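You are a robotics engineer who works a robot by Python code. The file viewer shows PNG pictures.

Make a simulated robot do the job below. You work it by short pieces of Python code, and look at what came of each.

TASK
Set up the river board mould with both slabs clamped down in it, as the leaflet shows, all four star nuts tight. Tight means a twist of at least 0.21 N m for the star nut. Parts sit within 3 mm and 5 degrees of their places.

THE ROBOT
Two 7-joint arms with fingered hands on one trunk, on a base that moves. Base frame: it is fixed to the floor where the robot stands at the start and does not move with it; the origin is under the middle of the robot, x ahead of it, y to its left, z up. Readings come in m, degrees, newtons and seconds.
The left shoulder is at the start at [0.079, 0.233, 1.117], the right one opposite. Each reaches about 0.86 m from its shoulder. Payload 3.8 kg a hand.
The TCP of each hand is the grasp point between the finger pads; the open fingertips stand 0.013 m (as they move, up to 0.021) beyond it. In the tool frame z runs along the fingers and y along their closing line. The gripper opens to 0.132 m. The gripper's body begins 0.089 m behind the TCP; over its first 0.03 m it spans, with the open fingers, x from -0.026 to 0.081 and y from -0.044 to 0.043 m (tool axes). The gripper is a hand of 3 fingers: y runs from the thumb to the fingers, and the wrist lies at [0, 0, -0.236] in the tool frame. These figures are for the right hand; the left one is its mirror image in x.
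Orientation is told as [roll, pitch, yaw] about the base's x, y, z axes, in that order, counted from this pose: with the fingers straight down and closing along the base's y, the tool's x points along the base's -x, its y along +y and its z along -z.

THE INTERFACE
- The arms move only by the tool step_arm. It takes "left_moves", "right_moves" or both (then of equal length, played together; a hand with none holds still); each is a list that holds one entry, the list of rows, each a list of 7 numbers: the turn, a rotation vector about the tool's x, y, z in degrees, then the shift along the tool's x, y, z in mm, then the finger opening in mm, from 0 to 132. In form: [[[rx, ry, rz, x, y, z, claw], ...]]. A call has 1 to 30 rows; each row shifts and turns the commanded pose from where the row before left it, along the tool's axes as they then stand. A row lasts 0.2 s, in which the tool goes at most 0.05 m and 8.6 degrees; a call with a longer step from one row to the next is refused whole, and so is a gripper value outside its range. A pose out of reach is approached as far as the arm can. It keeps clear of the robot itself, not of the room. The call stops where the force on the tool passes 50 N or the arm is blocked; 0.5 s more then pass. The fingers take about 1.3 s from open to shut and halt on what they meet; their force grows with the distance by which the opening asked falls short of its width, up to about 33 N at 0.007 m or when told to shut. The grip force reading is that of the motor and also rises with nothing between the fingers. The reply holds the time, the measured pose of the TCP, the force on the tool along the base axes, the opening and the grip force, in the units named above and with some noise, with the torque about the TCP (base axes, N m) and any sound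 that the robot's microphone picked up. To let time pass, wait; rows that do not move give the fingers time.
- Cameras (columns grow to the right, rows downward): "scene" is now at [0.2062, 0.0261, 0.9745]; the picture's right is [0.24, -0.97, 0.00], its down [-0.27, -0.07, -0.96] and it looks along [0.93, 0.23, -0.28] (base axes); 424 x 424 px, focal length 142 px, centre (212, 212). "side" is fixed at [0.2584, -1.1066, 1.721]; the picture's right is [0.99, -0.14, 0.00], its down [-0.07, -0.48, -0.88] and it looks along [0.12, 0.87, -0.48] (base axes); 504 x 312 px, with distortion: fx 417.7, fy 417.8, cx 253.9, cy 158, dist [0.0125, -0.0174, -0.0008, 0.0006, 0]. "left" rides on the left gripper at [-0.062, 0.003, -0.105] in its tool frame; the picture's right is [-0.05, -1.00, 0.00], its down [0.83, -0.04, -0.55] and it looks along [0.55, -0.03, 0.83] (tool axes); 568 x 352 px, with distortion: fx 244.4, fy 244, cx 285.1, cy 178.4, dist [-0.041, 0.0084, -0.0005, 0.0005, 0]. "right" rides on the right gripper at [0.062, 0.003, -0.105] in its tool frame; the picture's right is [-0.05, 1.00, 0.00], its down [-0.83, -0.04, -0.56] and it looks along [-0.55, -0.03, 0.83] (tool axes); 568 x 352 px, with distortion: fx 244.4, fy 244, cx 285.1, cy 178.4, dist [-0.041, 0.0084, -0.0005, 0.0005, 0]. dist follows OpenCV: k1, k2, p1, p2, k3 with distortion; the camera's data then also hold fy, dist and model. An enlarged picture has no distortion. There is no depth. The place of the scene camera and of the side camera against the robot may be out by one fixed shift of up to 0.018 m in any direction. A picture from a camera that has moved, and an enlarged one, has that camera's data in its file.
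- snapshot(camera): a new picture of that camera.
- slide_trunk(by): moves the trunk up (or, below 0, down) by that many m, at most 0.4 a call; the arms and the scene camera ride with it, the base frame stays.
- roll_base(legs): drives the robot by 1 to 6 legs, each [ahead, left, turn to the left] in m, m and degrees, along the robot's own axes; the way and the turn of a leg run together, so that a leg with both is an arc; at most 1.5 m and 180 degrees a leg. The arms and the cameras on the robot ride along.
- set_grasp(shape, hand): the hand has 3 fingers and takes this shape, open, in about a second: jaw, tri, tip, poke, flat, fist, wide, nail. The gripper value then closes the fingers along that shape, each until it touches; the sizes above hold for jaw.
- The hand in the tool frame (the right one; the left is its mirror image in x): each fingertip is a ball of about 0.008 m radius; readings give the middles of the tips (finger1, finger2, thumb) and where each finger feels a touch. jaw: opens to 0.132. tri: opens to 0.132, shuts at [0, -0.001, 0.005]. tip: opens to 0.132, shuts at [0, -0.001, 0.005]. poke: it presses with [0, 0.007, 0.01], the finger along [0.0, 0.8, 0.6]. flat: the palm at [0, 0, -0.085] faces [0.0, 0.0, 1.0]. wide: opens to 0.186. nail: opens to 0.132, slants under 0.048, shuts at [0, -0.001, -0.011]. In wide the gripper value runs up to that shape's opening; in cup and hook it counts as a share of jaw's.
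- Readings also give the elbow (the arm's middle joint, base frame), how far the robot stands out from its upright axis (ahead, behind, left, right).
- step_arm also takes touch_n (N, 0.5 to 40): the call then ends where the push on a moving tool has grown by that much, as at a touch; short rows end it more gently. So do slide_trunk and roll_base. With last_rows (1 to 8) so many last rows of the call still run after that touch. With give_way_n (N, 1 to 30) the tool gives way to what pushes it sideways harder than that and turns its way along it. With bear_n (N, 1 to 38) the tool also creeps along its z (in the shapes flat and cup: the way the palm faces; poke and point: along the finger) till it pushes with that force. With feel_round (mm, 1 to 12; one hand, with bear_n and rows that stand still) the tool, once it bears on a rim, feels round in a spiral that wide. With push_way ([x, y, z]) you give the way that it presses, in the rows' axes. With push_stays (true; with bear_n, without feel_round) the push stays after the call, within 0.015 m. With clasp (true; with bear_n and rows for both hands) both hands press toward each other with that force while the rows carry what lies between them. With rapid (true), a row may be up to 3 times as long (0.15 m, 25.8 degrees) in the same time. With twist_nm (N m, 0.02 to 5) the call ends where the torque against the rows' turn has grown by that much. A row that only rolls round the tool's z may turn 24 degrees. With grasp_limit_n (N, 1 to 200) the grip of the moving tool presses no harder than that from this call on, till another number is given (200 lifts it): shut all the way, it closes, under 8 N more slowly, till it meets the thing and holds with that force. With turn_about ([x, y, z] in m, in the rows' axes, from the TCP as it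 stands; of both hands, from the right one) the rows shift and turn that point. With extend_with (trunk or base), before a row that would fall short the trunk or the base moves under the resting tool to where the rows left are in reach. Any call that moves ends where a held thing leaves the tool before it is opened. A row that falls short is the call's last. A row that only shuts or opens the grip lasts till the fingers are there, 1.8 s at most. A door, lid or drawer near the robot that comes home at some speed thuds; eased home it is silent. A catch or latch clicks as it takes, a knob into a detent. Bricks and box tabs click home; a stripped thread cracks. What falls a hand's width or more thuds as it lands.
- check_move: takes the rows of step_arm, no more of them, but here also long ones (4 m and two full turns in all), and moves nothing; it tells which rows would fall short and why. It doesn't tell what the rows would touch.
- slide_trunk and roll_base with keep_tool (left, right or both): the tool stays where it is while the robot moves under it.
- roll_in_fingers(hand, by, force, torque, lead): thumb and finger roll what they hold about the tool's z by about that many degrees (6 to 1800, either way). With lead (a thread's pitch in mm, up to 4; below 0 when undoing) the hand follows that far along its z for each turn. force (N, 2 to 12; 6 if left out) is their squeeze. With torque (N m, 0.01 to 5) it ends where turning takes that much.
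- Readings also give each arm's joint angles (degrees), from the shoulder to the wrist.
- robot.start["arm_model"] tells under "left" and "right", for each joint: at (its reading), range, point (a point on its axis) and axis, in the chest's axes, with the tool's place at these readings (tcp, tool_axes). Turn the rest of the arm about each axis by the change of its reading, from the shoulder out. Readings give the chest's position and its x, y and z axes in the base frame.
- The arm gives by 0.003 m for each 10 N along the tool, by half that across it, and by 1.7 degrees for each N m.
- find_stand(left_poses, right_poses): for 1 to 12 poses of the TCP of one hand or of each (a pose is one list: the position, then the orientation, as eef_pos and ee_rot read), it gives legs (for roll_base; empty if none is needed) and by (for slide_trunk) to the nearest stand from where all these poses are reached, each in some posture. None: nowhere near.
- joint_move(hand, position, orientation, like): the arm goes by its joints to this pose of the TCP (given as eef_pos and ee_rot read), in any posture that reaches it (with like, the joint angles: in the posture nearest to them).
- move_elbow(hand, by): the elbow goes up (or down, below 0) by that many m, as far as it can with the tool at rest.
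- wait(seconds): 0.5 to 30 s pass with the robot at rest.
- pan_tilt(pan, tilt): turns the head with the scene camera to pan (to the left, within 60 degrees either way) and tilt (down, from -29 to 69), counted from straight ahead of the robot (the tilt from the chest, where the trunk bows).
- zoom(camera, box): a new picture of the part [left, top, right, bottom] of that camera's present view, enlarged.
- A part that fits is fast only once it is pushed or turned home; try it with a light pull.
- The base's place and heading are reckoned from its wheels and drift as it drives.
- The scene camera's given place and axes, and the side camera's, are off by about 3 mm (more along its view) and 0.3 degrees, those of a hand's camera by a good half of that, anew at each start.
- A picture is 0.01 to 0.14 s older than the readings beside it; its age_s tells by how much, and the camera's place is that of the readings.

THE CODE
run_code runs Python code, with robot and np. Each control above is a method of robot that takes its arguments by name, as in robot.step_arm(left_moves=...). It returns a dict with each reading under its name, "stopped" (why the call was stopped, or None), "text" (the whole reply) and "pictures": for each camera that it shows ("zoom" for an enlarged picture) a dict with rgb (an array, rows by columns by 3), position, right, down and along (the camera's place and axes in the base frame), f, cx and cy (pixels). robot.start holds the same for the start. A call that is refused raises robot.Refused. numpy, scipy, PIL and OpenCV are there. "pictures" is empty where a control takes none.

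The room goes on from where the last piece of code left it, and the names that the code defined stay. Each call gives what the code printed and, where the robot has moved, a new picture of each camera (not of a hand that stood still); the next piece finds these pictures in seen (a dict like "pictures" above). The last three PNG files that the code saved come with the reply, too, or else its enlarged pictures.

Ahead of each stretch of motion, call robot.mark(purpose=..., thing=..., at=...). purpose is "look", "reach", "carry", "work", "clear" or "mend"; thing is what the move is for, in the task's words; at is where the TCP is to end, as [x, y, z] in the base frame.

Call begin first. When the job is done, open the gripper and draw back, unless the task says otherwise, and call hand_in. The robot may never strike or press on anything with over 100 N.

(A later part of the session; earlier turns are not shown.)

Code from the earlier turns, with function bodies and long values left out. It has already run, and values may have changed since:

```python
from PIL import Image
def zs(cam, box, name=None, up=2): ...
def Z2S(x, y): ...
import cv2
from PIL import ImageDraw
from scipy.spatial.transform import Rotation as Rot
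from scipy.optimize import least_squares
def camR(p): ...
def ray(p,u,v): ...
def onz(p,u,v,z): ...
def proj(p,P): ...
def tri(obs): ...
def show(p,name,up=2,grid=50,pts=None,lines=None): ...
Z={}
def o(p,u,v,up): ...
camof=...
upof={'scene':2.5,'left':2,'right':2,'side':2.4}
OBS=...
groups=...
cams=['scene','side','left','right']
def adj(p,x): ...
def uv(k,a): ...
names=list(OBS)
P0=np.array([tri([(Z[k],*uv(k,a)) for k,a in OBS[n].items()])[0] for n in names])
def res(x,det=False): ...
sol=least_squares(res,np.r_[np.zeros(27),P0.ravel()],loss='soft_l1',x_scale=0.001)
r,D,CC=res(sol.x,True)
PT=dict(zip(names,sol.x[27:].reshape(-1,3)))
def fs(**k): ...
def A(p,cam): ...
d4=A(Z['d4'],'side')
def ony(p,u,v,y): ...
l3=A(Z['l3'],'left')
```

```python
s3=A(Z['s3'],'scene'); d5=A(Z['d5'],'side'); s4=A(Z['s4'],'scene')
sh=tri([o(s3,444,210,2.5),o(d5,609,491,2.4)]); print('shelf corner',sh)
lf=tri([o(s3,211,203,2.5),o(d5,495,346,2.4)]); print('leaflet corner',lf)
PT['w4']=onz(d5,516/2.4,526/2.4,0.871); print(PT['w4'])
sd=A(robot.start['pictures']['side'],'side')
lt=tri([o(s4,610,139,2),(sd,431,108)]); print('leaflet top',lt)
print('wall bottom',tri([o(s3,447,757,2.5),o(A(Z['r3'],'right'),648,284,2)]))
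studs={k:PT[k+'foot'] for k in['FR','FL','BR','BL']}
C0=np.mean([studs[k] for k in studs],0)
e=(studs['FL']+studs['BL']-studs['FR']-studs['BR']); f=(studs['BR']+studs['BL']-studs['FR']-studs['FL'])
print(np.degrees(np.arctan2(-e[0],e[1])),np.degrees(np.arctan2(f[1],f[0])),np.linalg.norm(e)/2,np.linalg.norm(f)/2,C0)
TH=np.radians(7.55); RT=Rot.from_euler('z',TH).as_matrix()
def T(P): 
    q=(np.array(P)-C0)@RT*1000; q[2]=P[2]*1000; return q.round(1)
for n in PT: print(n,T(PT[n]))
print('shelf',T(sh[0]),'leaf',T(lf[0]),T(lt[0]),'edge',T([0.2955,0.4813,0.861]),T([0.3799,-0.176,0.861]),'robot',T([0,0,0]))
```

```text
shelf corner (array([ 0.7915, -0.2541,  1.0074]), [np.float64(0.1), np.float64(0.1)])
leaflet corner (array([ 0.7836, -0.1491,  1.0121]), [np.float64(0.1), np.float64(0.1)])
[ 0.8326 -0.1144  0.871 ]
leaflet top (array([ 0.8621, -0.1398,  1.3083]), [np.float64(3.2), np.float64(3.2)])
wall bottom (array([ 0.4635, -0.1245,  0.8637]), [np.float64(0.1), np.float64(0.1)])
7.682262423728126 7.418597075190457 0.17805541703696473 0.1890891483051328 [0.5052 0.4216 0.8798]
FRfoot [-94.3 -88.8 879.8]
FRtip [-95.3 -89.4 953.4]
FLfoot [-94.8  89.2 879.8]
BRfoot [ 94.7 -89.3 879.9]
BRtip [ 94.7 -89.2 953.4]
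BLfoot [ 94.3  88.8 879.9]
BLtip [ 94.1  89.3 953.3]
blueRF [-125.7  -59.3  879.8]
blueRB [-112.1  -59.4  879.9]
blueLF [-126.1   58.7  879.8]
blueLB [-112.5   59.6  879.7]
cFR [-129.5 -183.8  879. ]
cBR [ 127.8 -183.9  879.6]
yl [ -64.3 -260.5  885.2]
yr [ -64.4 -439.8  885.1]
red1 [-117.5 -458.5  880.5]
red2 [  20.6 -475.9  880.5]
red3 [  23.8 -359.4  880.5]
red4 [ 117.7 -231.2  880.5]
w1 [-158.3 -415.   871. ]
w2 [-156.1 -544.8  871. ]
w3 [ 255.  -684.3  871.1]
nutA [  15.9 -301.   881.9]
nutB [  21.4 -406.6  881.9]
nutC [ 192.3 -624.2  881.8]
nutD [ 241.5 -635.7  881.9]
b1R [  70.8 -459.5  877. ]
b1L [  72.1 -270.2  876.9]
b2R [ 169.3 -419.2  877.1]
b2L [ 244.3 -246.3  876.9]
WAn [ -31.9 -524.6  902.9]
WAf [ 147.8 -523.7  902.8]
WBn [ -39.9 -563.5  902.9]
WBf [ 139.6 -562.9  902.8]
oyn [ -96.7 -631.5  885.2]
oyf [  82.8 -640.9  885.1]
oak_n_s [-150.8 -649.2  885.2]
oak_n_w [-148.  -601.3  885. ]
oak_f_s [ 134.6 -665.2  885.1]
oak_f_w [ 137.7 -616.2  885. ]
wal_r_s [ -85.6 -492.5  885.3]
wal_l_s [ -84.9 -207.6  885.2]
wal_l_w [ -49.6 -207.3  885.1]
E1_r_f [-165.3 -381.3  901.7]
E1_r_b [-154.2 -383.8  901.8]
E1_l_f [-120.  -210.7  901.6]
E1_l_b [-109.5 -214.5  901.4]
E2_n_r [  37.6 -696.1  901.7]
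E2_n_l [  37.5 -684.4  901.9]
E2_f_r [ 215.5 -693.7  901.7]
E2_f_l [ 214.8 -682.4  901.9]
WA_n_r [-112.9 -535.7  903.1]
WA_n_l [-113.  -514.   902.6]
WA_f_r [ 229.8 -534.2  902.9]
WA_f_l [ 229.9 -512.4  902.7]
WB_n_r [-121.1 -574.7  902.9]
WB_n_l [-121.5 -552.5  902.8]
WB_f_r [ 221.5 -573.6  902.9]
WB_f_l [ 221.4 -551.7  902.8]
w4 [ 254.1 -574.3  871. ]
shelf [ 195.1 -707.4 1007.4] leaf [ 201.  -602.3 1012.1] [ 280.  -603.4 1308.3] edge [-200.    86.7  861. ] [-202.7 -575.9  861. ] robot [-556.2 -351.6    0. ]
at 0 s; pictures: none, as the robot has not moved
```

```python
AM=robot.start['arm_model']
R0=np.diag([-1.,1,-1])
def Rrpy(rpy): return Rot.from_euler('xyz',rpy,degrees=True).as_matrix()@R0
def rpyR(Rm): return Rot.from_matrix(Rm@R0).as_euler('xyz',degrees=True)
def rotm(a,t):
    K=np.array([[0,-a[2],a[1]],[a[2],0,-a[0]],[-a[1],a[0],0]]); return np.eye(3)+np.sin(t)*K+(1-np.cos(t))*K@K
MOD={h:dict(at=np.array(AM[h]['at']),pt=np.array(AM[h]['point']),ax=np.array(AM[h]['axis'])/np.linalg.norm(AM[h]['axis'],axis=1)[:,None],tcp=np.array(AM[h]['tcp']),R=np.array(AM[h]['tool_axes']).T,rng=np.array(AM[h]['range'])) for h in AM}
def fk(h,q):
    m=MOD[h]; Rm=np.eye(3); t=np.zeros(3); pts=[];axs=[]
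    for i in range(7):
        pts.append(Rm@m['pt'][i]+t); axs.append(Rm@m['ax'][i])
        Ri=rotm(m['ax'][i],np.radians(q[i]-m['at'][i])); t=t+Rm@(m['pt'][i]-Ri@m['pt'][i]); Rm=Rm@Ri
    return Rm@m['tcp']+t,Rm@m['R'],np.array(pts),np.array(axs)
CH_P=np.array([0.0348,-0.0011,1.1009]); CH_R=np.array(robot.start['chest axes']).T
print(CH_R@fk('right',MOD['right']['at'])[2][3]+CH_P, CH_R@MOD['right']['R'])
def ik(h,p,Rm,q0,iters=60):
    m=MOD[h]; q=np.array(q0,float); mid=m['rng'].mean(1); half=(m['rng'][:,1]-m['rng'][:,0])/2
    for it in range(iters):
        t,Rc,pts,axs=fk(h,q)
        e=np.r_[p-t,0.25*Rot.from_matrix(Rm@Rc.T).as_rotvec()]
        J=np.r_[np.cross(axs,t-pts).T,0.25*axs.T]
        Ji=J.T@np.linalg.inv(J@J.T+1e-4*np.eye(6))
        g=-((q-mid)/half)**7*0.15 if it<iters-8 else np.zeros(7)
        dq=Ji@e+(np.eye(7)-Ji@J)@g
        dq*=min(1,0.4/max(np.abs(dq).max(),1e-9))
        q=np.clip(q+np.degrees(dq),m['rng'][:,0],m['rng'][:,1])
    return q,np.linalg.norm(e),pts
def tpose(x,y,z,yaw,lean=0):
    return np.array([x,y,z])/1000., Rot.from_euler('y',-lean,degrees=True).as_matrix()@Rrpy([0,0,yaw])
POSES={'WA':(58,-524,885,0),'WB':(50,-563,885,0),'wb':(94,0,990,90),'wb0':(94,0,905,90),'wf':(-94,0,990,90),'wf0':(-94,0,905,90),'E2':(126,-689,890,0),'eL':(0,150,950,0),'eL0':(0,150,905,0),'eR':(0,-150,905,0),'E1':(-137,-297,890,75),'wal':(-64,-350,878,90),'oak':(-7,-636,878,0),'w1':(-158,-415,870,0),'w2':(-156,-545,870,0),'red1':(-117,-458,876,0),'BL':(94,89,970,45),'FL':(-94,89,970,45),'FR':(-94,-89,970,45),'rFL':(-62,89,915,0),'rBL':(62,89,915,0),'w3':(255,-684,872,0,45),'w4':(254,-574,872,0,45),'b2':(244,-246,878,0,45)}
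def evalstand(bx,by,hd,h='right',poses=POSES,verbose=True):
    Rb=Rot.from_euler('z',hd,degrees=True).as_matrix(); pb=np.array([bx,by,0])/1000.
    out={}
    for n,ps in poses.items():
        p,Rm=tpose(*ps); pc=CH_R.T@(Rb.T@(p-pb)-CH_P); Rc=CH_R.T@Rb.T@Rm
        best=None
        for q0 in (MOD[h]['at'],[100,50,-60,80,120,-90,0],[90,40,-70,80,-60,90,0]):
            q,e,pts=ik(h,pc,Rc,q0,40)
            mg=np.minimum(q-MOD[h]['rng'][:,0],MOD[h]['rng'][:,1]-q).min()
            sc=mg if e<0.002 else -e*1000
            if best is None or sc>best[0]: best=(sc,q,Rb@(CH_R@pts[3]+CH_P)+pb)
            if sc>10: break
        out[n]=best
        if verbose: print(n,round(best[0]),best[1].round(0),(best[2]*1000).round())
    return out
_=evalstand(-430,-80,0)
```

```text
[ 0.3424 -0.3275  1.282 ] [[-1.      0.0016  0.0004]
 [ 0.0016  1.      0.0017]
 [-0.0004  0.0017 -1.    ]]
WA 30 [ 80.  94. -57.  96.  98. -85. -67.] [-226. -614. 1143.]
WB 31 [ 77.  97. -56.  93.  99. -84. -73.] [-242. -620. 1149.]
wb 20 [ 128.   24.  -77.   65.  104.  -95. -111.] [ -39. -266. 1195.]
wb0 25 [ 119.   23.  -77.   69.   96.  -90. -109.] [ -29. -273. 1140.]
wf 25 [130.  30. -73. 106. 109. -90. -75.] [ -44. -295. 1219.]
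wf0 30 [121.  27. -77. 110.  98. -85. -72.] [ -30. -291. 1162.]
E2 23 [  90.   78.  -61.   39.   91.  -92. -108.] [-149. -571. 1116.]
eL 23 [132.   0. -78.  51. 104. -91. -11.] [ -86. -136. 1176.]
eL0 22 [128.  -1. -80.  53. 101. -87. -10.] [ -80. -138. 1149.]
eR 29 [114.  54. -78. 114.  98. -86.  -5.] [ -56. -443. 1161.]
E1 -42 [ 80.  83. -45. 144.  97. -92. -78.] [-181. -594. 1110.]
wal 9 [  73.   89.  -43.  135.   94.  -90. -114.] [-211. -610. 1115.]
oak 37 [ 74. 110. -65.  93. 107. -74. -86.] [-297. -626. 1186.]
w1 -49 [ 60. 123. -47. 144.  99. -62. -38.] [-344. -608. 1244.]
w2 10 [ 80. 134. -80. 134. 103. -60. -72.] [-413. -599. 1250.]
red1 5 [ 68. 121. -56. 139. 101. -65. -49.] [-343. -614. 1231.]
BL 19 [130.   4. -76.  37. 100. -96. -73.] [ -72. -157. 1172.]
FL 27 [132.  15. -75.  88. 106. -88. -33.] [ -57. -208. 1206.]
FR 22 [125.  46. -73. 122. 108. -88. -31.] [ -48. -384. 1210.]
rFL 31 [128.  14. -80.  85. 102. -84.   8.] [ -49. -209. 1174.]
rBL 26 [125.   9. -79.  55. 100. -89. -17.] [ -54. -187. 1152.]
w3 54 [  71.   83.  -54.   56.  107.  -37. -107.] [-196. -602. 1085.]
w4 60 [ 73.  87. -59.  80.  78. -34. -68.] [-204. -607. 1100.]
b2 42 [ 93.  59. -70. 102.  41. -68. -16.] [ -83. -498. 1073.]
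at 0 s; pictures: none, as the robot has not moved
```

```python
import time
t0=time.time()
sub={k:POSES[k] for k in['E1','w1','w2','red1','E2','BL','eL','wb']}
for bx in(-450,-475,-500):
  for by in(-110,-70,-30):
    for hd in(-10,0,10):
        ot=evalstand(bx,by,hd,poses=sub,verbose=False)
        print(bx,by,hd,{k:round(v[0]) for k,v in ot.items()},'elb',round(ot['E2'][1][3]),round(ot['BL'][1][3]))
print(time.time()-t0)
```

```text
-450 -110 -10 {'E1': 7, 'w1': 3, 'w2': 15, 'red1': 13, 'E2': -10, 'BL': -52, 'eL': -45, 'wb': -3} elb 4 25
-450 -110 0 {'E1': -12, 'w1': -34, 'w2': 9, 'red1': 6, 'E2': 23, 'BL': -18, 'eL': 8, 'wb': 18} elb 40 28
-450 -110 10 {'E1': -63, 'w1': -97, 'w2': 2, 'red1': 0, 'E2': 30, 'BL': 19, 'eL': 24, 'wb': 20} elb 53 41
-450 -70 -10 {'E1': 6, 'w1': 5, 'w2': 20, 'red1': 17, 'E2': -32, 'BL': -29, 'eL': -4, 'wb': 17} elb 2 25
-450 -70 0 {'E1': -16, 'w1': -12, 'w2': 15, 'red1': 10, 'E2': -2, 'BL': 18, 'eL': 24, 'wb': 20} elb 11 30
-450 -70 10 {'E1': -62, 'w1': -63, 'w2': 1, 'red1': 5, 'E2': 27, 'BL': 21, 'eL': 25, 'wb': 21} elb 37 57
-450 -30 -10 {'E1': 6, 'w1': 9, 'w2': 26, 'red1': 21, 'E2': -52, 'BL': -6, 'eL': 18, 'wb': 19} elb 25 17
-450 -30 0 {'E1': -10, 'w1': 2, 'w2': 16, 'red1': 14, 'E2': -32, 'BL': 20, 'eL': 25, 'wb': 20} elb 25 48
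-450 -30 10 {'E1': -70, 'w1': -18, 'w2': 1, 'red1': 9, 'E2': -13, 'BL': 22, 'eL': 26, 'wb': 21} elb 4 67
-475 -110 -10 {'E1': 12, 'w1': 8, 'w2': 19, 'red1': 18, 'E2': -26, 'BL': -66, 'eL': -59, 'wb': -23} elb 32 29
-475 -110 0 {'E1': 3, 'w1': 0, 'w2': 13, 'red1': 11, 'E2': 10, 'BL': -35, 'eL': -16, 'wb': 17} elb 12 25
-475 -110 10 {'E1': -31, 'w1': -55, 'w2': 6, 'red1': 5, 'E2': 26, 'BL': 18, 'eL': 23, 'wb': 19} elb 42 24
-475 -70 -10 {'E1': 11, 'w1': 10, 'w2': 25, 'red1': 22, 'E2': -46, 'BL': -47, 'eL': -21, 'wb': -3} elb 31 25
-475 -70 0 {'E1': 2, 'w1': 3, 'w2': 19, 'red1': 15, 'E2': -27, 'BL': -10, 'eL': 20, 'wb': 18} elb 4 25
-475 -70 10 {'E1': -30, 'w1': -25, 'w2': 5, 'red1': 9, 'E2': 9, 'BL': 20, 'eL': 24, 'wb': 20} elb 11 47
-475 -30 -10 {'E1': 11, 'w1': 13, 'w2': 31, 'red1': 26, 'E2': -69, 'BL': -26, 'eL': 13, 'wb': 17} elb 28 25
-475 -30 0 {'E1': 3, 'w1': 7, 'w2': 20, 'red1': 19, 'E2': -50, 'BL': 19, 'eL': 24, 'wb': 19} elb 2 34
-475 -30 10 {'E1': -25, 'w1': 2, 'w2': 5, 'red1': 13, 'E2': -35, 'BL': 21, 'eL': 26, 'wb': 20} elb 30 59
-500 -110 -10 {'E1': 17, 'w1': 13, 'w2': 24, 'red1': 24, 'E2': -48, 'BL': -75, 'eL': -50, 'wb': -40} elb 30 33
-500 -110 0 {'E1': 8, 'w1': 5, 'w2': 17, 'red1': 16, 'E2': -24, 'BL': -52, 'eL': -26, 'wb': -4} elb 2 10
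-500 -110 10 {'E1': 0, 'w1': -14, 'w2': 11, 'red1': 9, 'E2': 18, 'BL': -15, 'eL': 21, 'wb': 18} elb 20 25
-500 -70 -10 {'E1': 16, 'w1': 15, 'w2': 29, 'red1': 27, 'E2': -64, 'BL': -66, 'eL': -32, 'wb': -21} elb 31 2
-500 -70 0 {'E1': 7, 'w1': 8, 'w2': 23, 'red1': 19, 'E2': -45, 'BL': -29, 'eL': 11, 'wb': 16} elb 2 25
-500 -70 10 {'E1': 0, 'w1': 2, 'w2': 9, 'red1': 13, 'E2': -27, 'BL': 18, 'eL': 23, 'wb': 19} elb 25 33
-500 -30 -10 {'E1': 16, 'w1': 18, 'w2': 35, 'red1': 31, 'E2': -78, 'BL': -46, 'eL': -8, 'wb': -6} elb 33 2
-500 -30 0 {'E1': 8, 'w1': 11, 'w2': 24, 'red1': 24, 'E2': -67, 'BL': -7, 'eL': 23, 'wb': 18} elb 2 18
-500 -30 10 {'E1': 2, 'w1': 6, 'w2': 9, 'red1': 17, 'E2': -56, 'BL': 20, 'eL': 25, 'wb': 19} elb 25 49
7.8665406703948975
at 0 s; pictures: none, as the robot has not moved
```

```python
def toT(p):
    q=dict(p); pos=(np.array(p['position'])-np.r_[C0[:2],0])@RT
    q['position']=pos; M=camR(p)@RT; q['right'],q['down'],q['along']=M; return q
def ortho(p,x0,x1,y0,y1,z,name=None,s=8,grid=10,marks=None):
    # top view: up=+x, left=+y ; mm, table frame
    xs=np.arange(x1,x0,-1/s); ys=np.arange(y1,y0,-1/s)
    X,Y=np.meshgrid(xs,ys,indexing='ij'); P=np.stack([X.ravel(),Y.ravel(),np.full(X.size,z)],1)/1000
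    u=proj(p,P).astype(np.float32).reshape(*X.shape,2)-PIXOFF
    im=cv2.remap(p['rgb'],u[...,0],u[...,1],cv2.INTER_CUBIC)
    if name:
        I=Image.fromarray(im); d=ImageDraw.Draw(I)
        for x in np.arange(np.ceil(x0/grid)*grid,x1,grid): r=(x1-x)*s; d.line([(0,r),(8,r)],fill=(255,255,0)); d.text((10,r-5),str(int(x)),fill=(255,255,0))
        for y in np.arange(np.ceil(y0/grid)*grid,y1,grid): c=(y1-y)*s; d.line([(c,0),(c,8)],fill=(255,255,0)); d.text((c-10,10),str(int(y)),fill=(255,255,0))
        if marks is not None:
            for m in marks: r=(x1-m[0])*s; c=(y1-m[1])*s; d.line([(c-6,r),(c+6,r)],fill=(255,0,255)); d.line([(c,r-6),(c,r+6)],fill=(255,0,255))
        I.save(name)
    return im
PIXOFF=0.5
p=toT(A(zs('right',[215,145,305,205]),'right')); ortho(p,-130,-20,-590,-500,902.8,'a.png')
u=proj(A(robot.start['pictures']['scene'],'scene'),PT['FRtip'])[0]
p=zs('scene',[u[0]-14,u[1]-8,u[0]+18,u[1]+24]); show(p,'b.png'); print(p['f'],(PT['FRtip']-p['position'])@p['along'])
p=toT(A(zs('right',[290,190,380,246]),'right')); ortho(p,0,100,-490,-385,877,'c.png')
```

```text
1882.7 0.27421741347622514
at 0 s; pictures: a.png, b.png, c.png
```

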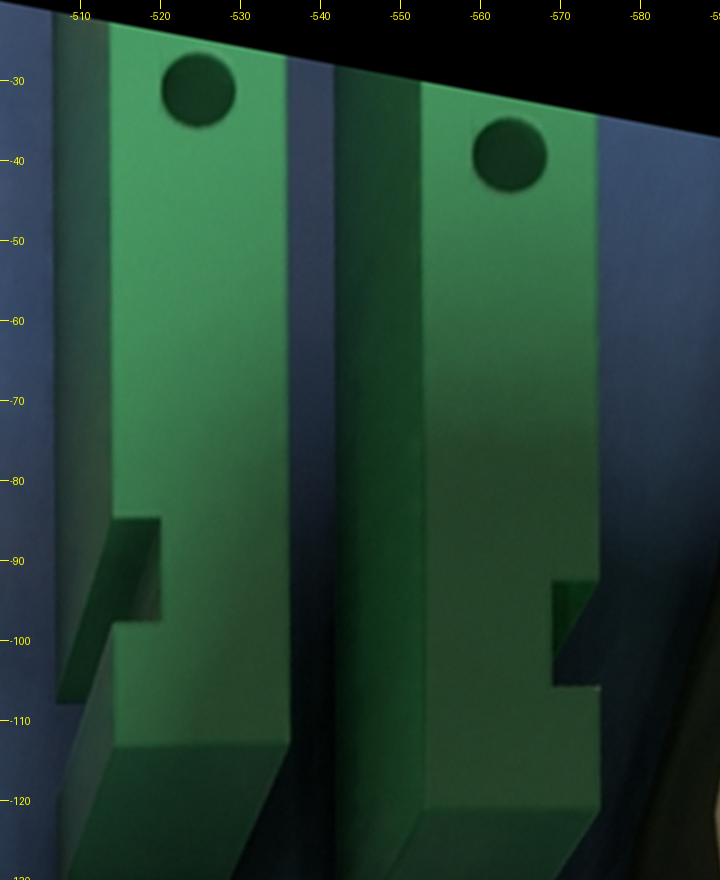

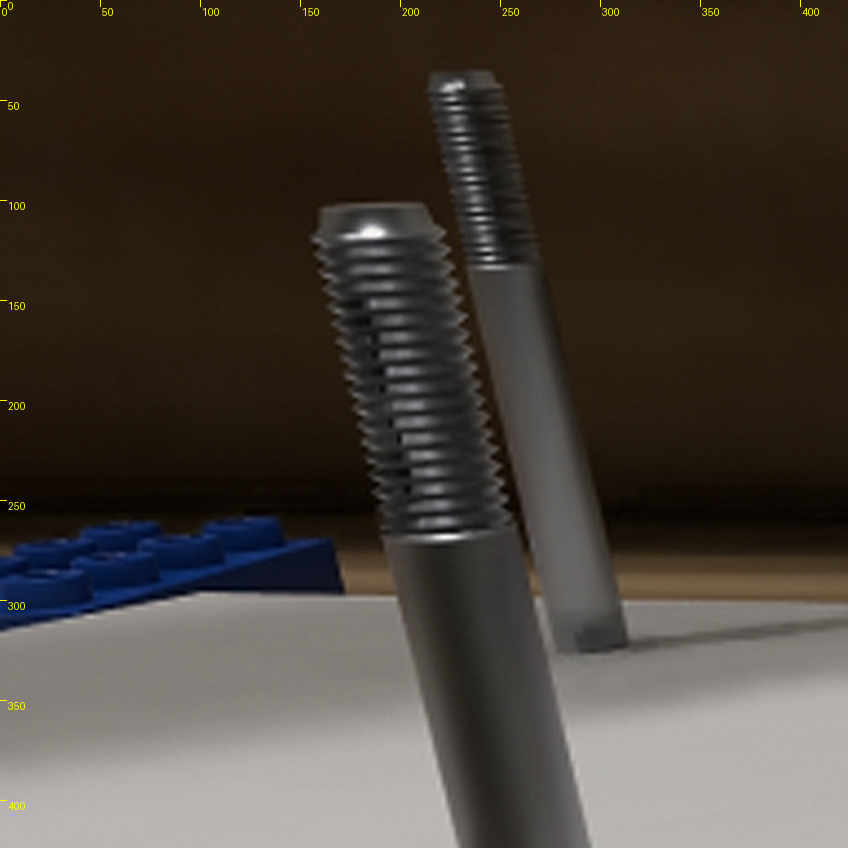

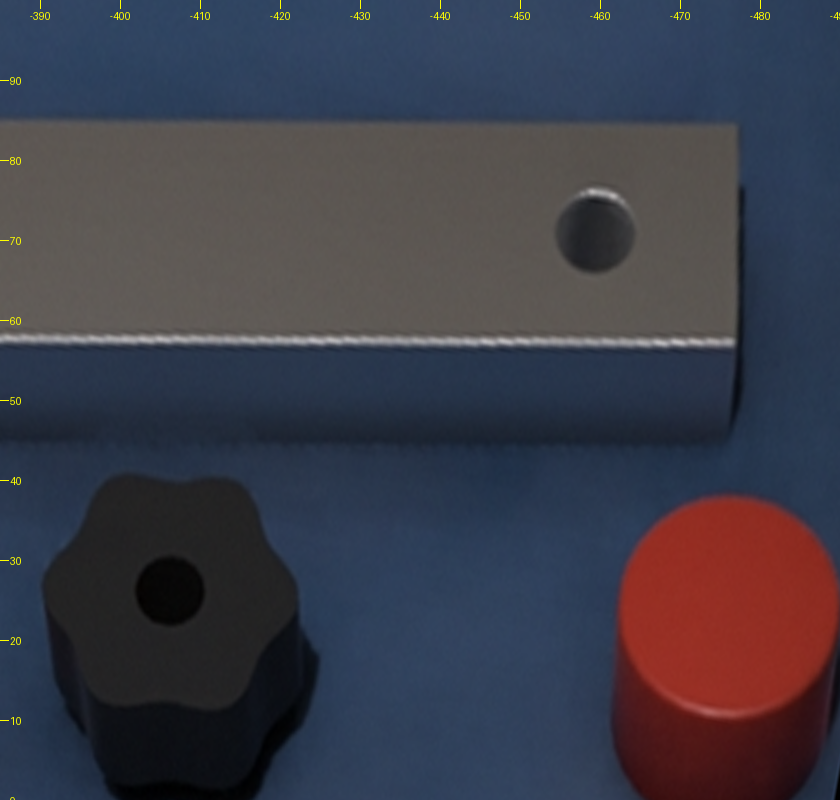

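```python
LM={n:np.r_[((PT[n]-C0)@RT)[:2],PT[n][2]] for n in PT}   # table frame, m
tgt=C0+RT@np.array([-0.465,-0.075,0]); bx,by,bh=robot.start['robot x, y, heading']
th=np.radians(17.55-bh); dlt=Rot.from_euler('z',-bh,degrees=True).apply([tgt[0]-bx,tgt[1]-by,0])[:2]
Mm=np.array([[np.sin(th),-(1-np.cos(th))],[1-np.cos(th),np.sin(th)]])/th
al=np.linalg.solve(Mm,dlt); print(tgt,al)
robot.mark(purpose="reach",thing="long wall",at=[0.63,-0.09,0.89])
r=robot.roll_base(legs=[[float(al[0]),float(al[1]),float(np.degrees(th))]]); print(r['text'])
r=robot.pan_tilt(pan=-15,tilt=16.3); ST=r; print(r['head pan, tilt'])
```

```text
[0.0541 0.2861 0.8798] [0.0968 0.2739]
clock: 3.4
left_eef_pos: [0.4014, 0.7448, 1.1452]
left_ee_rot: [0.0, 0.0, 17.6]
left_force: [-1.2, -0.5, 0.6]
left_moment: [-0.01, 0.01, 0.01]
left_grip_width: 0.132
left_finger_force: 0.0
left_shape: jaw
left_fingertips: [[-0.0113, 0.0738, 0.0053], [0.0123, 0.0745, 0.0052], [0.0003, -0.0751, 0.0042]]
left_joint angles: [133.1, 85.7, -74.6, 88.8, -67.0, 115.2, -51.8]
left_elbow: [0.1431, 0.8171, 1.2455]
right_eef_pos: [0.357, 0.3154, 1.1749]
right_ee_rot: [0.1, 0.0, 17.4]
right_force: [-0.3, -0.1, 0.1]
right_moment: [0.02, -0.01, 0.02]
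right_grip_width: 0.132
right_finger_force: 0.1
right_shape: jaw
right_fingertips: [[0.0121, 0.0741, 0.0047], [-0.0114, 0.0737, 0.0051], [-0.0005, -0.0751, 0.0039]]
right_joint angles: [137.3, 52.0, -49.9, 109.7, 132.0, -112.0, 13.9]
right_elbow: [0.4776, 0.0752, 1.2819]
trunk travel left (down, up): [-0.4, 0.082]
robot x, y, heading: [0.053, 0.2854, 17.6]
stands out: [0.558, 0.28, 0.547, 0.395]
chest position: [0.0859, 0.2924, 1.1018]
chest axes: [[0.8726, 0.2745, -0.4041], [-0.3002, 0.9539, -0.0002], [0.3854, 0.1215, 0.9147]]
head pan, tilt: [13.6, 16.3]
[-14.9, 16.3]
at 5 s; pictures: scene, right, left, side
```

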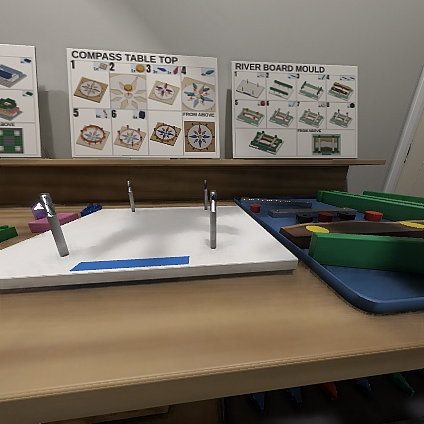

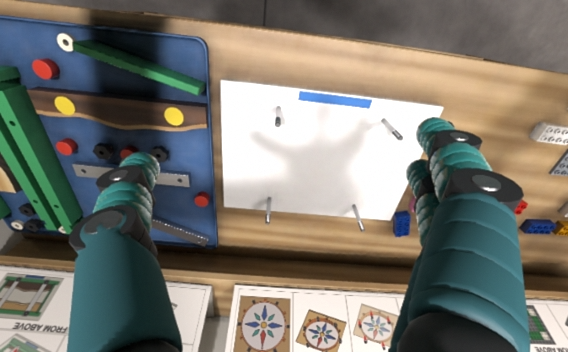

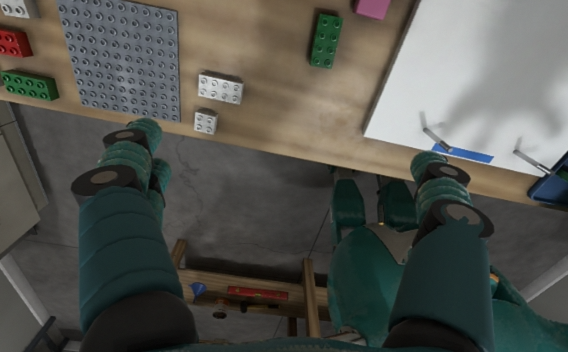

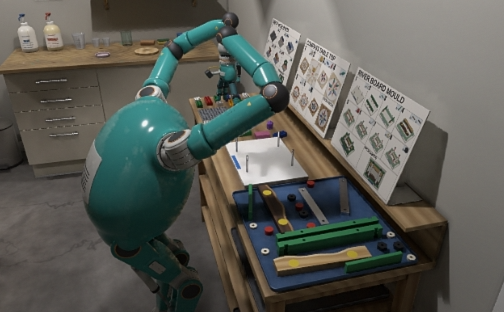

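```python
Z['r6']=zs('right',[210,65,340,145]); show(Z['r6'],'a.png')
Z['r7']=zs('right',[325,80,455,160]); show(Z['r7'],'b.png')
Z['r8']=zs('right',[215,150,405,260]); show(Z['r8'],'c.png')
```

```text
at 5 s; pictures: a.png, b.png, c.png
```

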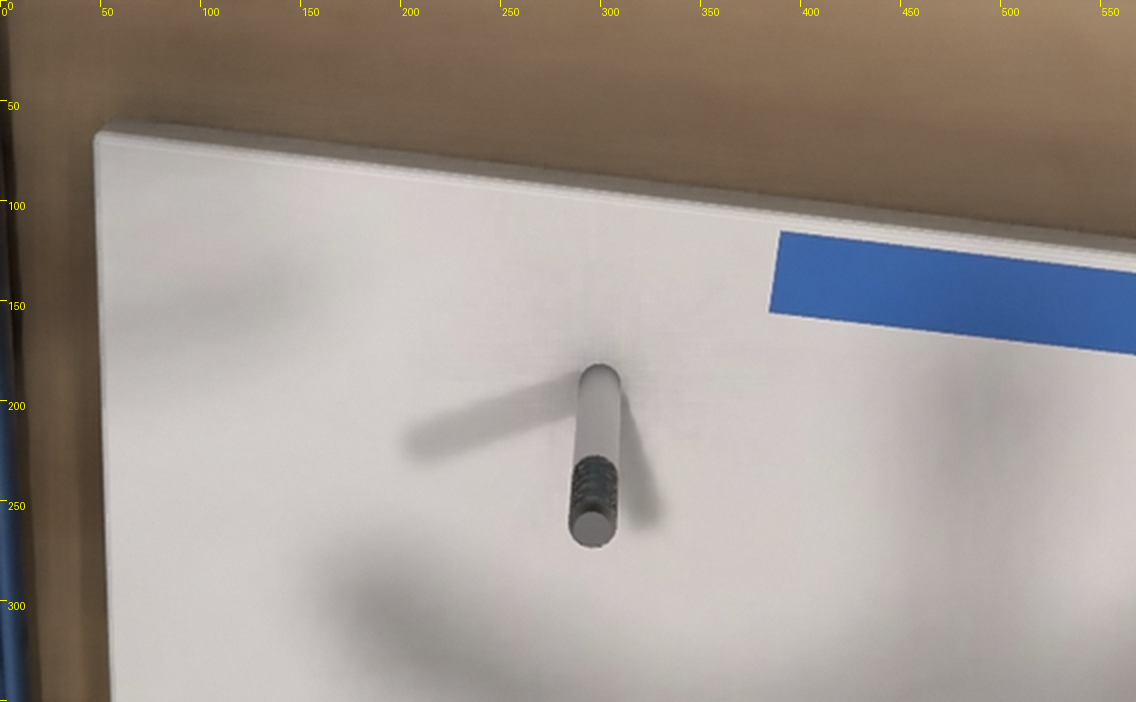

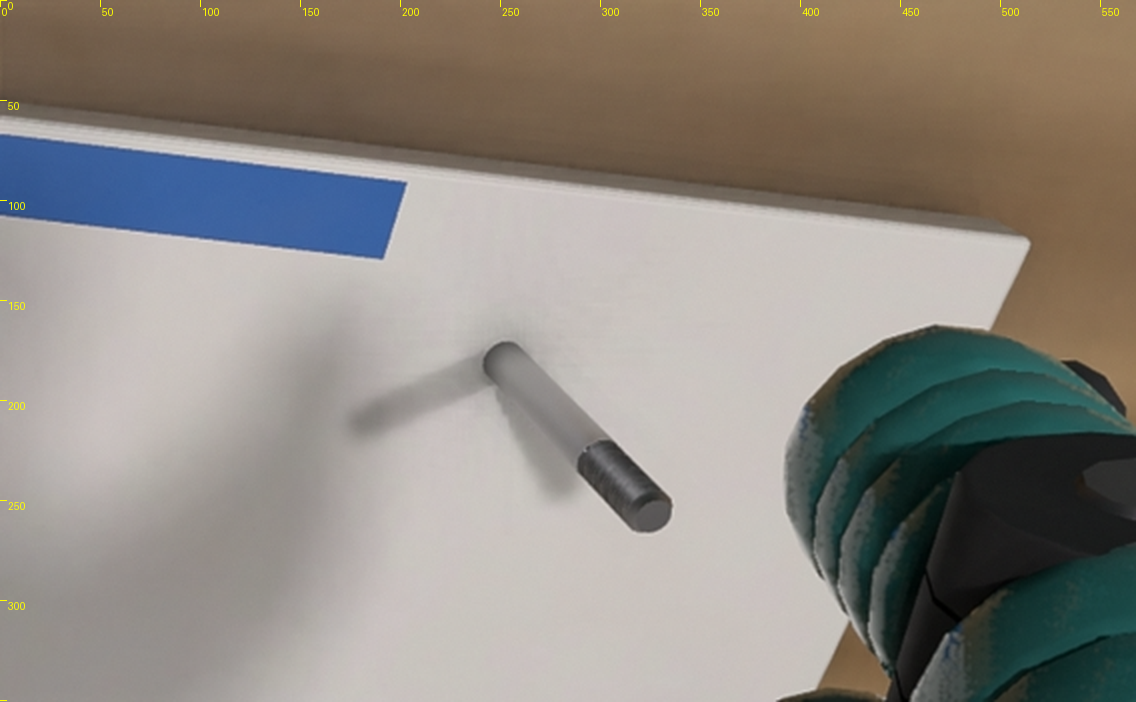

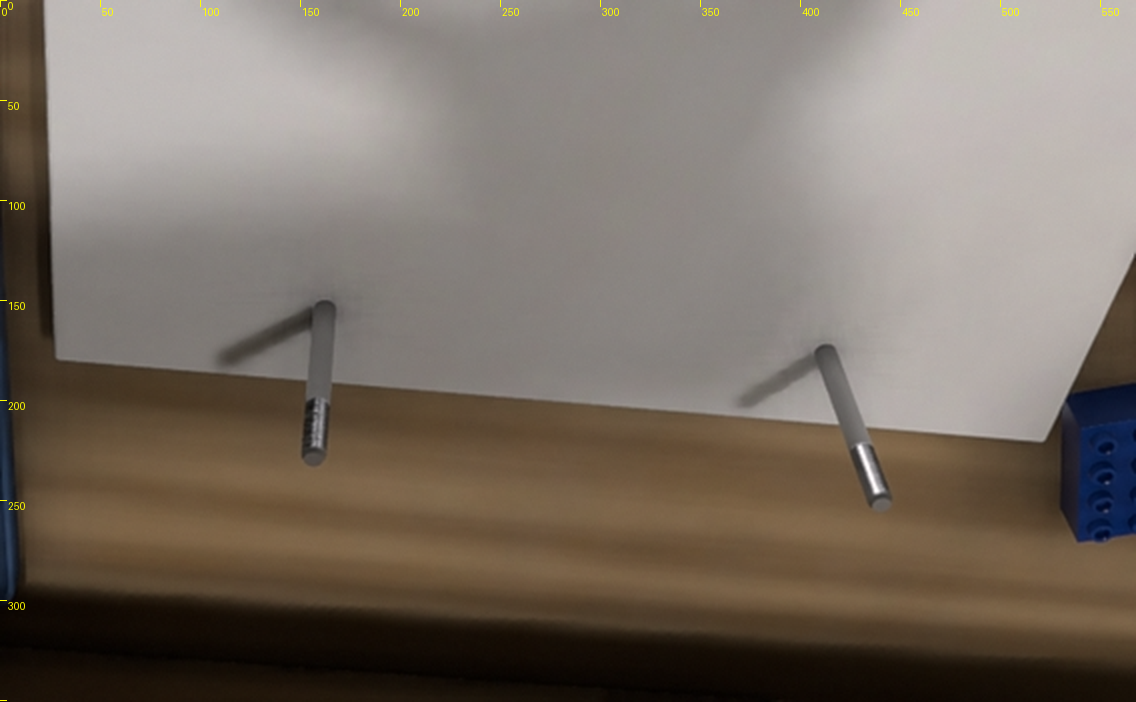

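```python
Z['s5']=zs('scene',[30,150,240,300]); show(Z['s5'],'a.png',2.5)
Z['d6']=zs('side',[215,128,320,193]); show(Z['d6'],'b.png',2.4)
Z['r9']=zs('right',[0,25,220,220]); show(Z['r9'],'c.png')
```

```text
at 5 s; pictures: a.png, b.png, c.png
```

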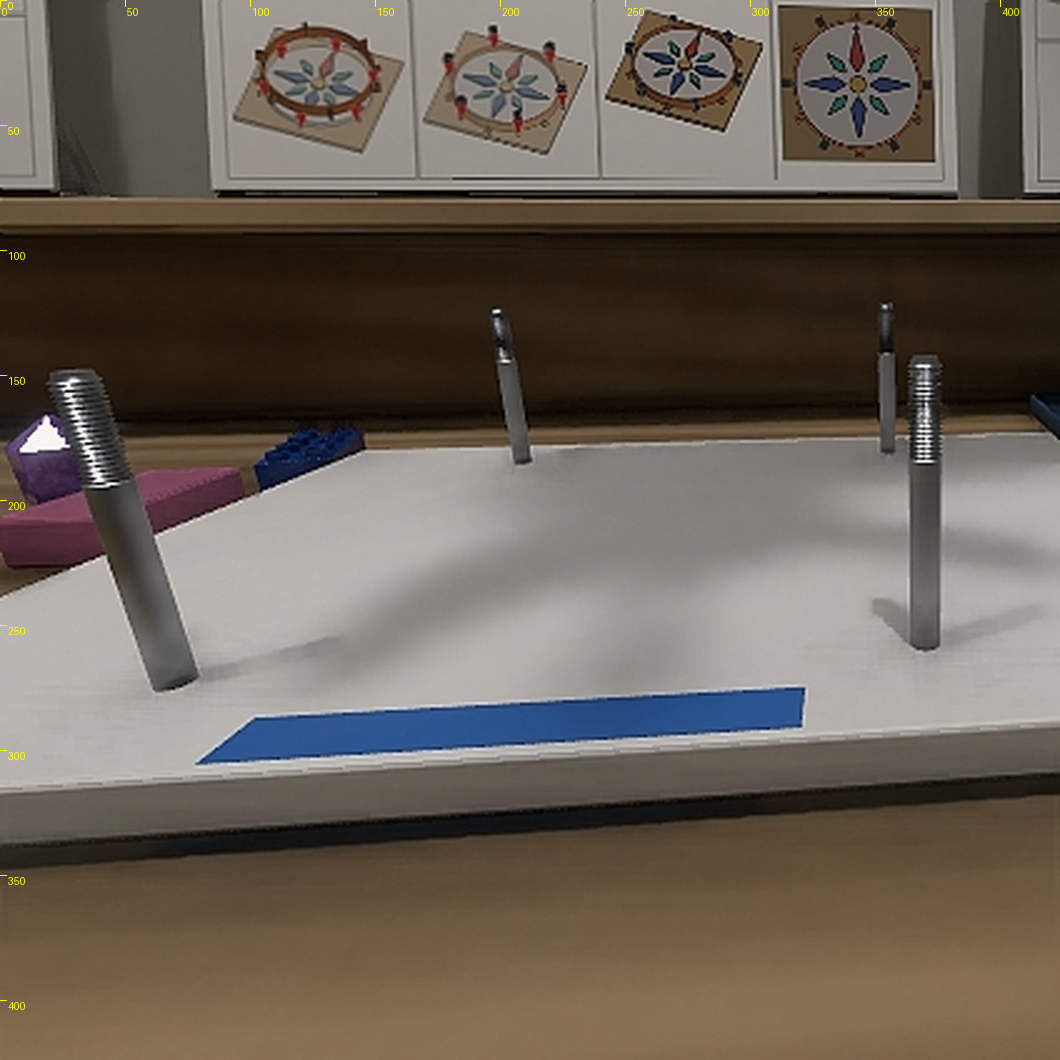

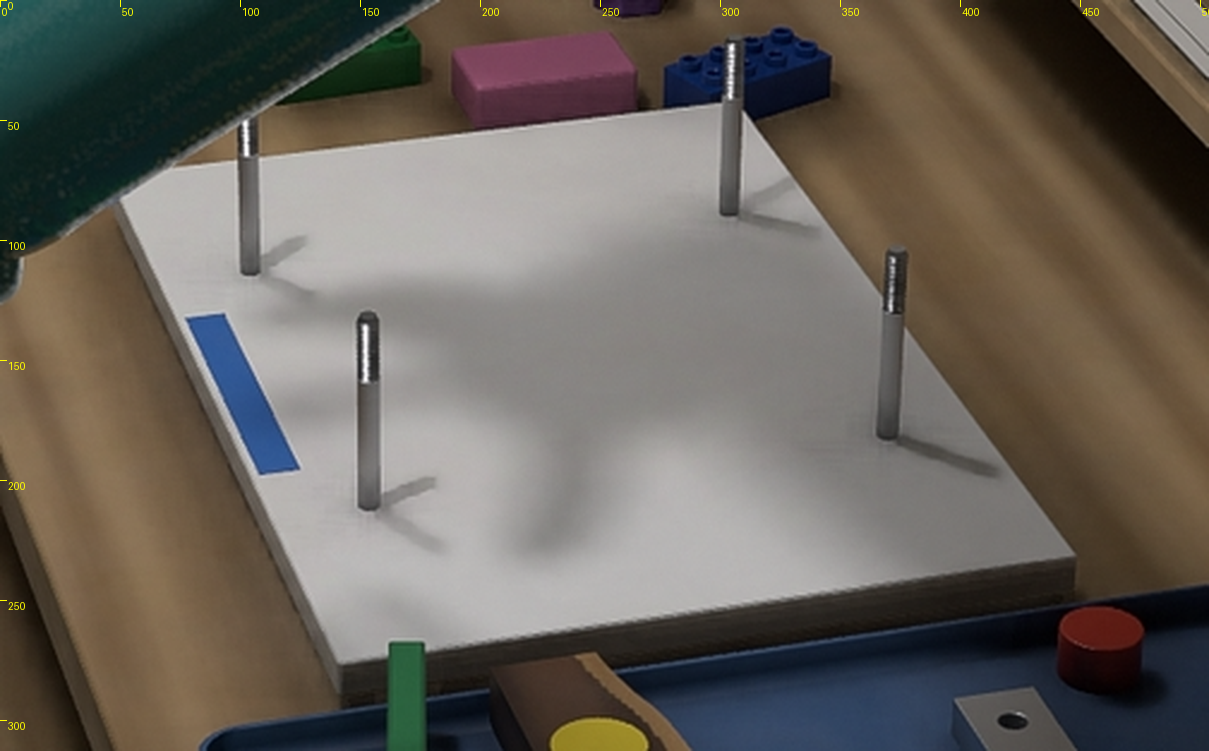

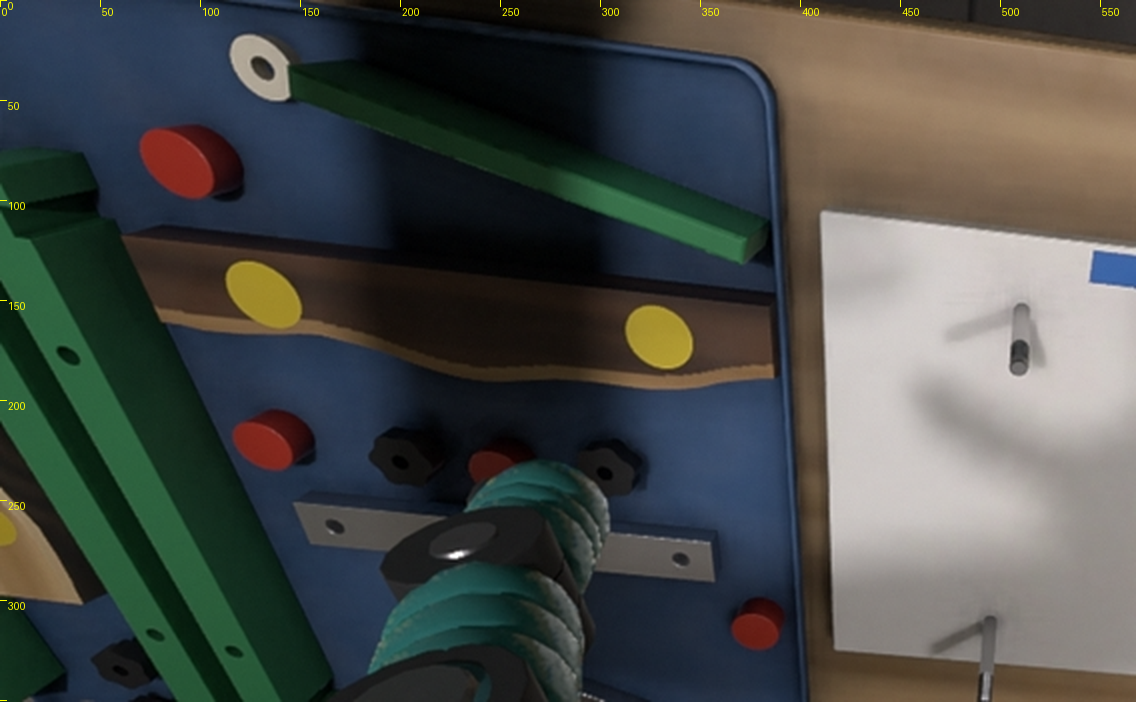

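```python
VIEWS={}
def addview(k,p,cam,stand,grp): VIEWS[k]=dict(p=toT(p),cam=cam,stand=stand,grp=grp)
for k in camof: addview(k,Z[k],camof[k],0,camof[k]+'0')
for k,c in dict(r6='right',r7='right',r8='right',r9='right',s5='scene',d6='side').items(): addview(k,Z[k],c,1 if c!='side' else 0,c+('1' if c!='side' else '0')); camof[k]=c
OB={n:{k:uv(k,a) for k,a in OBS[n].items()} for n in OBS}
del OB['E1_l_f']['d2'],OB['E1_l_b']['d2']
def addobs(k,up,**kw):
    for n,a in kw.items(): OB.setdefault(n,{})[k]=np.array(a,float)/up
addobs('r6',2,FRtip=(592,529),FRfoot=(600,384),blueRF=(780.5,231),blueRB=(769,312))
addobs('r7',2,FLtip=(652,514),FLfoot=(505,362),blueLF=(407,182),blueLB=(383,259))
addobs('r8',2,BRtip=(313.5,458),BRfoot=(324.5,309),BLtip=(881,504),BLfoot=(825,353),cBR=(56,359),cBL=(1046,442))
addobs('s5',2.5,FLtip=(72,371.5),FLfoot=(175,684),FRtip=(926,357),FRfoot=(926,645),BLtip=(497,309),BLfoot=(523,461),BRtip=(886,303),BRfoot=(888,451),blueLF=(196,764),blueLB=(255,717.5),blueRF=(802,726),blueRB=(805,687))
addobs('d6',2.4,FLfoot=(250,271),FRfoot=(369,505),FRtip=(368,315),BLfoot=(729,211),BLtip=(735,40),BRfoot=(887,434),BRtip=(897,249),blueLF=(185,318),blueLB=(224,314),blueRF=(260,474),blueRB=(300,469),cBR=(1075,555),cBL=(739,102),red4=(1101,629),b1L=(1013,720),E1_l_f=(388,643),E1_l_b=(425,642),wal_l_w=(595,653))
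addobs('r9',2,w1=(263,67),red1=(177,163),yr=(264,294.5),yl=(659,337),red2=(261,446),nutB=(400,462),nutA=(605,473),b1R=(335,527),b1L=(681,559),red4=(756,628),WAn=(68,355),WAf=(234,652),WBf=(155,635),nutC=(120,670),wal_l_w=(774,378),wal_l_s=(771,306),oak_f_w=(82,604),E1_l_b=(743,263))
groups[0]=[g for g in groups[0] if g[0]!='c']; groups[1].append('FLtip'); groups.append(['cFR','cBR','cBL'])
STANDP={0:np.zeros(3),1:(np.array([0.053,0.2854,0])-np.r_[C0[:2],0])@RT}
CAL=dict(m={c:np.zeros(6) for c in cams},sh=np.zeros(3),st={0:np.zeros(3),1:np.zeros(3)})
def corr(p,cam,stand,cal,g=None):
    M=camR(p).T; m=cal['m'][cam]; pos=np.array(p['position'])+M@m[:3]; M=M@Rot.from_rotvec(m[3:]).as_matrix()
    if cam in('scene','side'): pos=pos+cal['sh']
    if g is not None: pos=pos+g[:3]; M=Rot.from_rotvec(g[3:]).as_matrix()@M
    if cam!='side' and stand:
        s=cal['st'][stand]; Rz=rotm([0,0,1],s[2]); pos=Rz@(pos-STANDP[stand])+STANDP[stand]+np.r_[s[:2],0]; M=Rz@M
    q=dict(p); q['position']=pos; q['right'],q['down'],q['along']=M.T; return q
LINKS=[]  # extra constraints: functions of the dict of points
def bundle(verbose=True):
    global CAL,LM,GN
    nm=[n for n in OB if len(OB[n])>=2 or any(n in g for g in groups)]; sts=[s for s in STANDP if s]; gs=sorted({v['grp'] for v in VIEWS.values()})
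    P0=np.array([LM[n] if n in LM else tri([(corr(VIEWS[k]['p'],VIEWS[k]['cam'],VIEWS[k]['stand'],CAL),*a) for k,a in OB[n].items()])[0] for n in nm])
    byv={k:([i for i,n in enumerate(nm) if k in OB[n]],np.array([OB[n][k] for n in nm if k in OB[n]])) for k in VIEWS}
    n1=27+3*len(sts); n2=n1+6*len(gs)
    def un(x):
        cal=dict(m={c:x[6*i:6*i+6] for i,c in enumerate(cams)},sh=x[24:27],st={0:np.zeros(3),**{s:x[27+3*i:30+3*i] for i,s in enumerate(sts)}})
        return cal,{g:x[n1+6*i:n1+6*i+6] for i,g in enumerate(gs)},x[n2:].reshape(-1,3)
    def f(x,det=False):
        cal,G,P=un(x); r=[];D={}
        for c in cams:
            s=(0.003,np.radians(.3)) if c in('scene','side') else (0.0017,np.radians(.17))
            r+=[cal['m'][c][:3]/s[0],cal['m'][c][3:]/s[1]]
        r.append(cal['sh']/0.01)
        for s in sts: r.append(cal['st'][s]/[0.01,0.01,0.02])
        for g in gs: r+=[G[g][:3]/0.0002,G[g][3:]/np.radians(0.03)]
        for k,v in VIEWS.items():
            idx,U=byv[k]
            if not idx: continue
            e=proj(corr(v['p'],v['cam'],v['stand'],cal,G[v['grp']]),P[idx])-U; r.append(e.ravel()/0.5); D[k]=dict(zip([nm[i] for i in idx],np.linalg.norm(e,axis=1)))
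        for g in groups:
            z=P[[nm.index(n) for n in g if n in nm],2]; r.append((z-z.mean())/0.0003)
        PP=dict(zip(nm,P))
        for L_ in LINKS: r.append(np.atleast_1d(L_(PP)))
        r=np.concatenate(r); return (r,D) if det else r
    x0=np.r_[np.concatenate([CAL['m'][c] for c in cams]),CAL['sh'],np.concatenate([CAL['st'].get(s,np.zeros(3)) for s in sts]),np.zeros(6*len(gs)),P0.ravel()]
    so=least_squares(f,x0,loss='soft_l1',x_scale=0.001,max_nfev=25)
    CAL,GN,P=un(so.x); LM.update(zip(nm,P)); r,D=f(so.x,True)
    if verbose:
        for c in cams: print(c,(CAL['m'][c][:3]*1000).round(2),np.degrees(CAL['m'][c][3:]).round(3))
        print('sh',CAL['sh']*1000,{s:(v*[1000,1000,57.3]).round(2) for s,v in CAL['st'].items()})
        print('rms',np.sqrt(np.mean(r**2)),[(k,n,round(e,1)) for k in D for n,e in D[k].items() if e>1.5])
    return so
for s in['FR','FL','BR','BL']: LINKS.append(lambda P,s=s:(P[s+'tip']-P[s+'foot'])[:2]/0.0002)
t0=time.time(); so=bundle(); print(time.time()-t0)
for n in LM: print(n,(LM[n]*1000).round(1),end='; ')
dd=lambda a,b:round(1000*np.linalg.norm(LM[a]-LM[b]),2)
print(); print(dd('FRtip','FLtip'),dd('BRtip','BLtip'),dd('WAn','WAf'),dd('WBn','WBf'),dd('yl','yr'),'|',dd('FRtip','BRtip'),dd('FLtip','BLtip'),dd('b1R','b1L'),dd('b2R','b2L'))
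```

```text
scene [2.36 0.32 0.87] [-0.059 -0.091  0.221]
side [-1.57 -3.83  1.39] [ 0.026 -0.042 -0.156]
left [-0.15  0.08 -3.72] [-0.027 -0.118 -0.024]
right [-1.1  -2.8   2.64] [-0.039  0.14   0.109]
sh [-3.3222  1.508   2.5989] {0: array([0., 0., 0.]), 1: array([ 2.14,  0.88, -0.26])}
rms 0.9073124503828666 [('sc1', 'blueRF', np.float64(1.6)), ('sc1', 'blueLF', np.float64(1.9)), ('r1', 'red4', np.float64(1.8)), ('r8', 'cBL', np.float64(6.2)), ('r9', 'red4', np.float64(1.6)), ('d6', 'cBL', np.float64(2.1))]
11.952189207077026
FRfoot [-94.4 -88.9 879.8]; FRtip [-94.4 -89.  953.6]; FLfoot [-94.2  90.7 879.8]; BRfoot [ 95.3 -89.1 879.8]; BRtip [ 95.3 -89.1 953.5]; BLfoot [ 95.7  90.5 879.8]; BLtip [ 95.6  90.5 953.2]; blueRF [-125.9  -59.   879.8]; blueRB [-111.5  -58.9  879.9]; blueLF [-126.    60.5  879.8]; blueLB [-111.4   60.5  879.8]; cFR [-129.  -183.5  878.2]; cBR [ 129.2 -183.   878.6]; yl [ -63.8 -260.4  884.8]; yr [ -64.1 -440.   884.6]; red1 [-117.4 -458.6  880.2]; red2 [  20.8 -476.1  880.2]; red3 [  24.3 -359.4  880.2]; red4 [ 118.8 -230.8  880. ]; w1 [-158.2 -415.1  870.6]; w2 [-156.  -544.9  870.5]; w3 [ 255.2 -684.3  870.7]; nutA [  16.6 -300.9  881.5]; nutB [  21.8 -406.7  881.5]; nutC [ 192.5 -624.2  881.4]; nutD [ 241.7 -635.7  881.5]; b1R [  71.2 -459.6  876.6]; b1L [  72.8 -270.   876.6]; b2R [ 169.8 -419.2  876.8]; b2L [ 245.4 -245.9  876.7]; WAn [ -31.8 -524.8  902.6]; WAf [ 148.1 -523.8  902.5]; WBn [ -39.9 -563.7  902.6]; WBf [ 139.8 -563.   902.5]; oyn [ -96.7 -631.5  884.8]; oyf [  82.8 -641.   884.7]; oak_n_s [-150.7 -649.2  884.7]; oak_n_w [-148.  -601.4  884.5]; oak_f_s [ 134.7 -665.2  884.6]; oak_f_w [ 137.6 -616.3  884.6]; wal_r_s [ -85.3 -492.6  884.7]; wal_l_s [ -84.5 -207.3  884.7]; wal_l_w [ -49.  -207.3  884.5]; E1_r_f [-165.1 -381.5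  901.4]; E1_r_b [-154.1 -384.   901.5]; E1_l_f [-119.5 -210.3  901.5]; E1_l_b [-108.5 -213.4  901.7]; E2_n_r [  37.4 -696.   901.4]; E2_n_l [  37.3 -684.4  901.6]; E2_f_r [ 215.5 -693.7  901.4]; E2_f_l [ 214.8 -682.4  901.7]; WA_n_r [-112.9 -535.9  902.8]; WA_n_l [-112.9 -514.2  902.3]; WA_f_r [ 230.1 -534.3  902.6]; WA_f_l [ 230.3 -512.5  902.5]; WB_n_r [-121.1 -574.8  902.5]; WB_n_l [-121.5 -552.7  902.4]; WB_f_r [ 221.7 -573.7  902.6]; WB_f_l [ 221.7 -551.8  902.5]; w4 [ 254.1 -574.3  871. ]; FLtip [-94.2  90.6 953.5]; cBL [131.8 192.5 875.2]; 
179.51 179.61 179.88 179.74 179.55 | 189.66 189.88 189.56 189.05
at 5 s; pictures: none, as the robot has not moved
```

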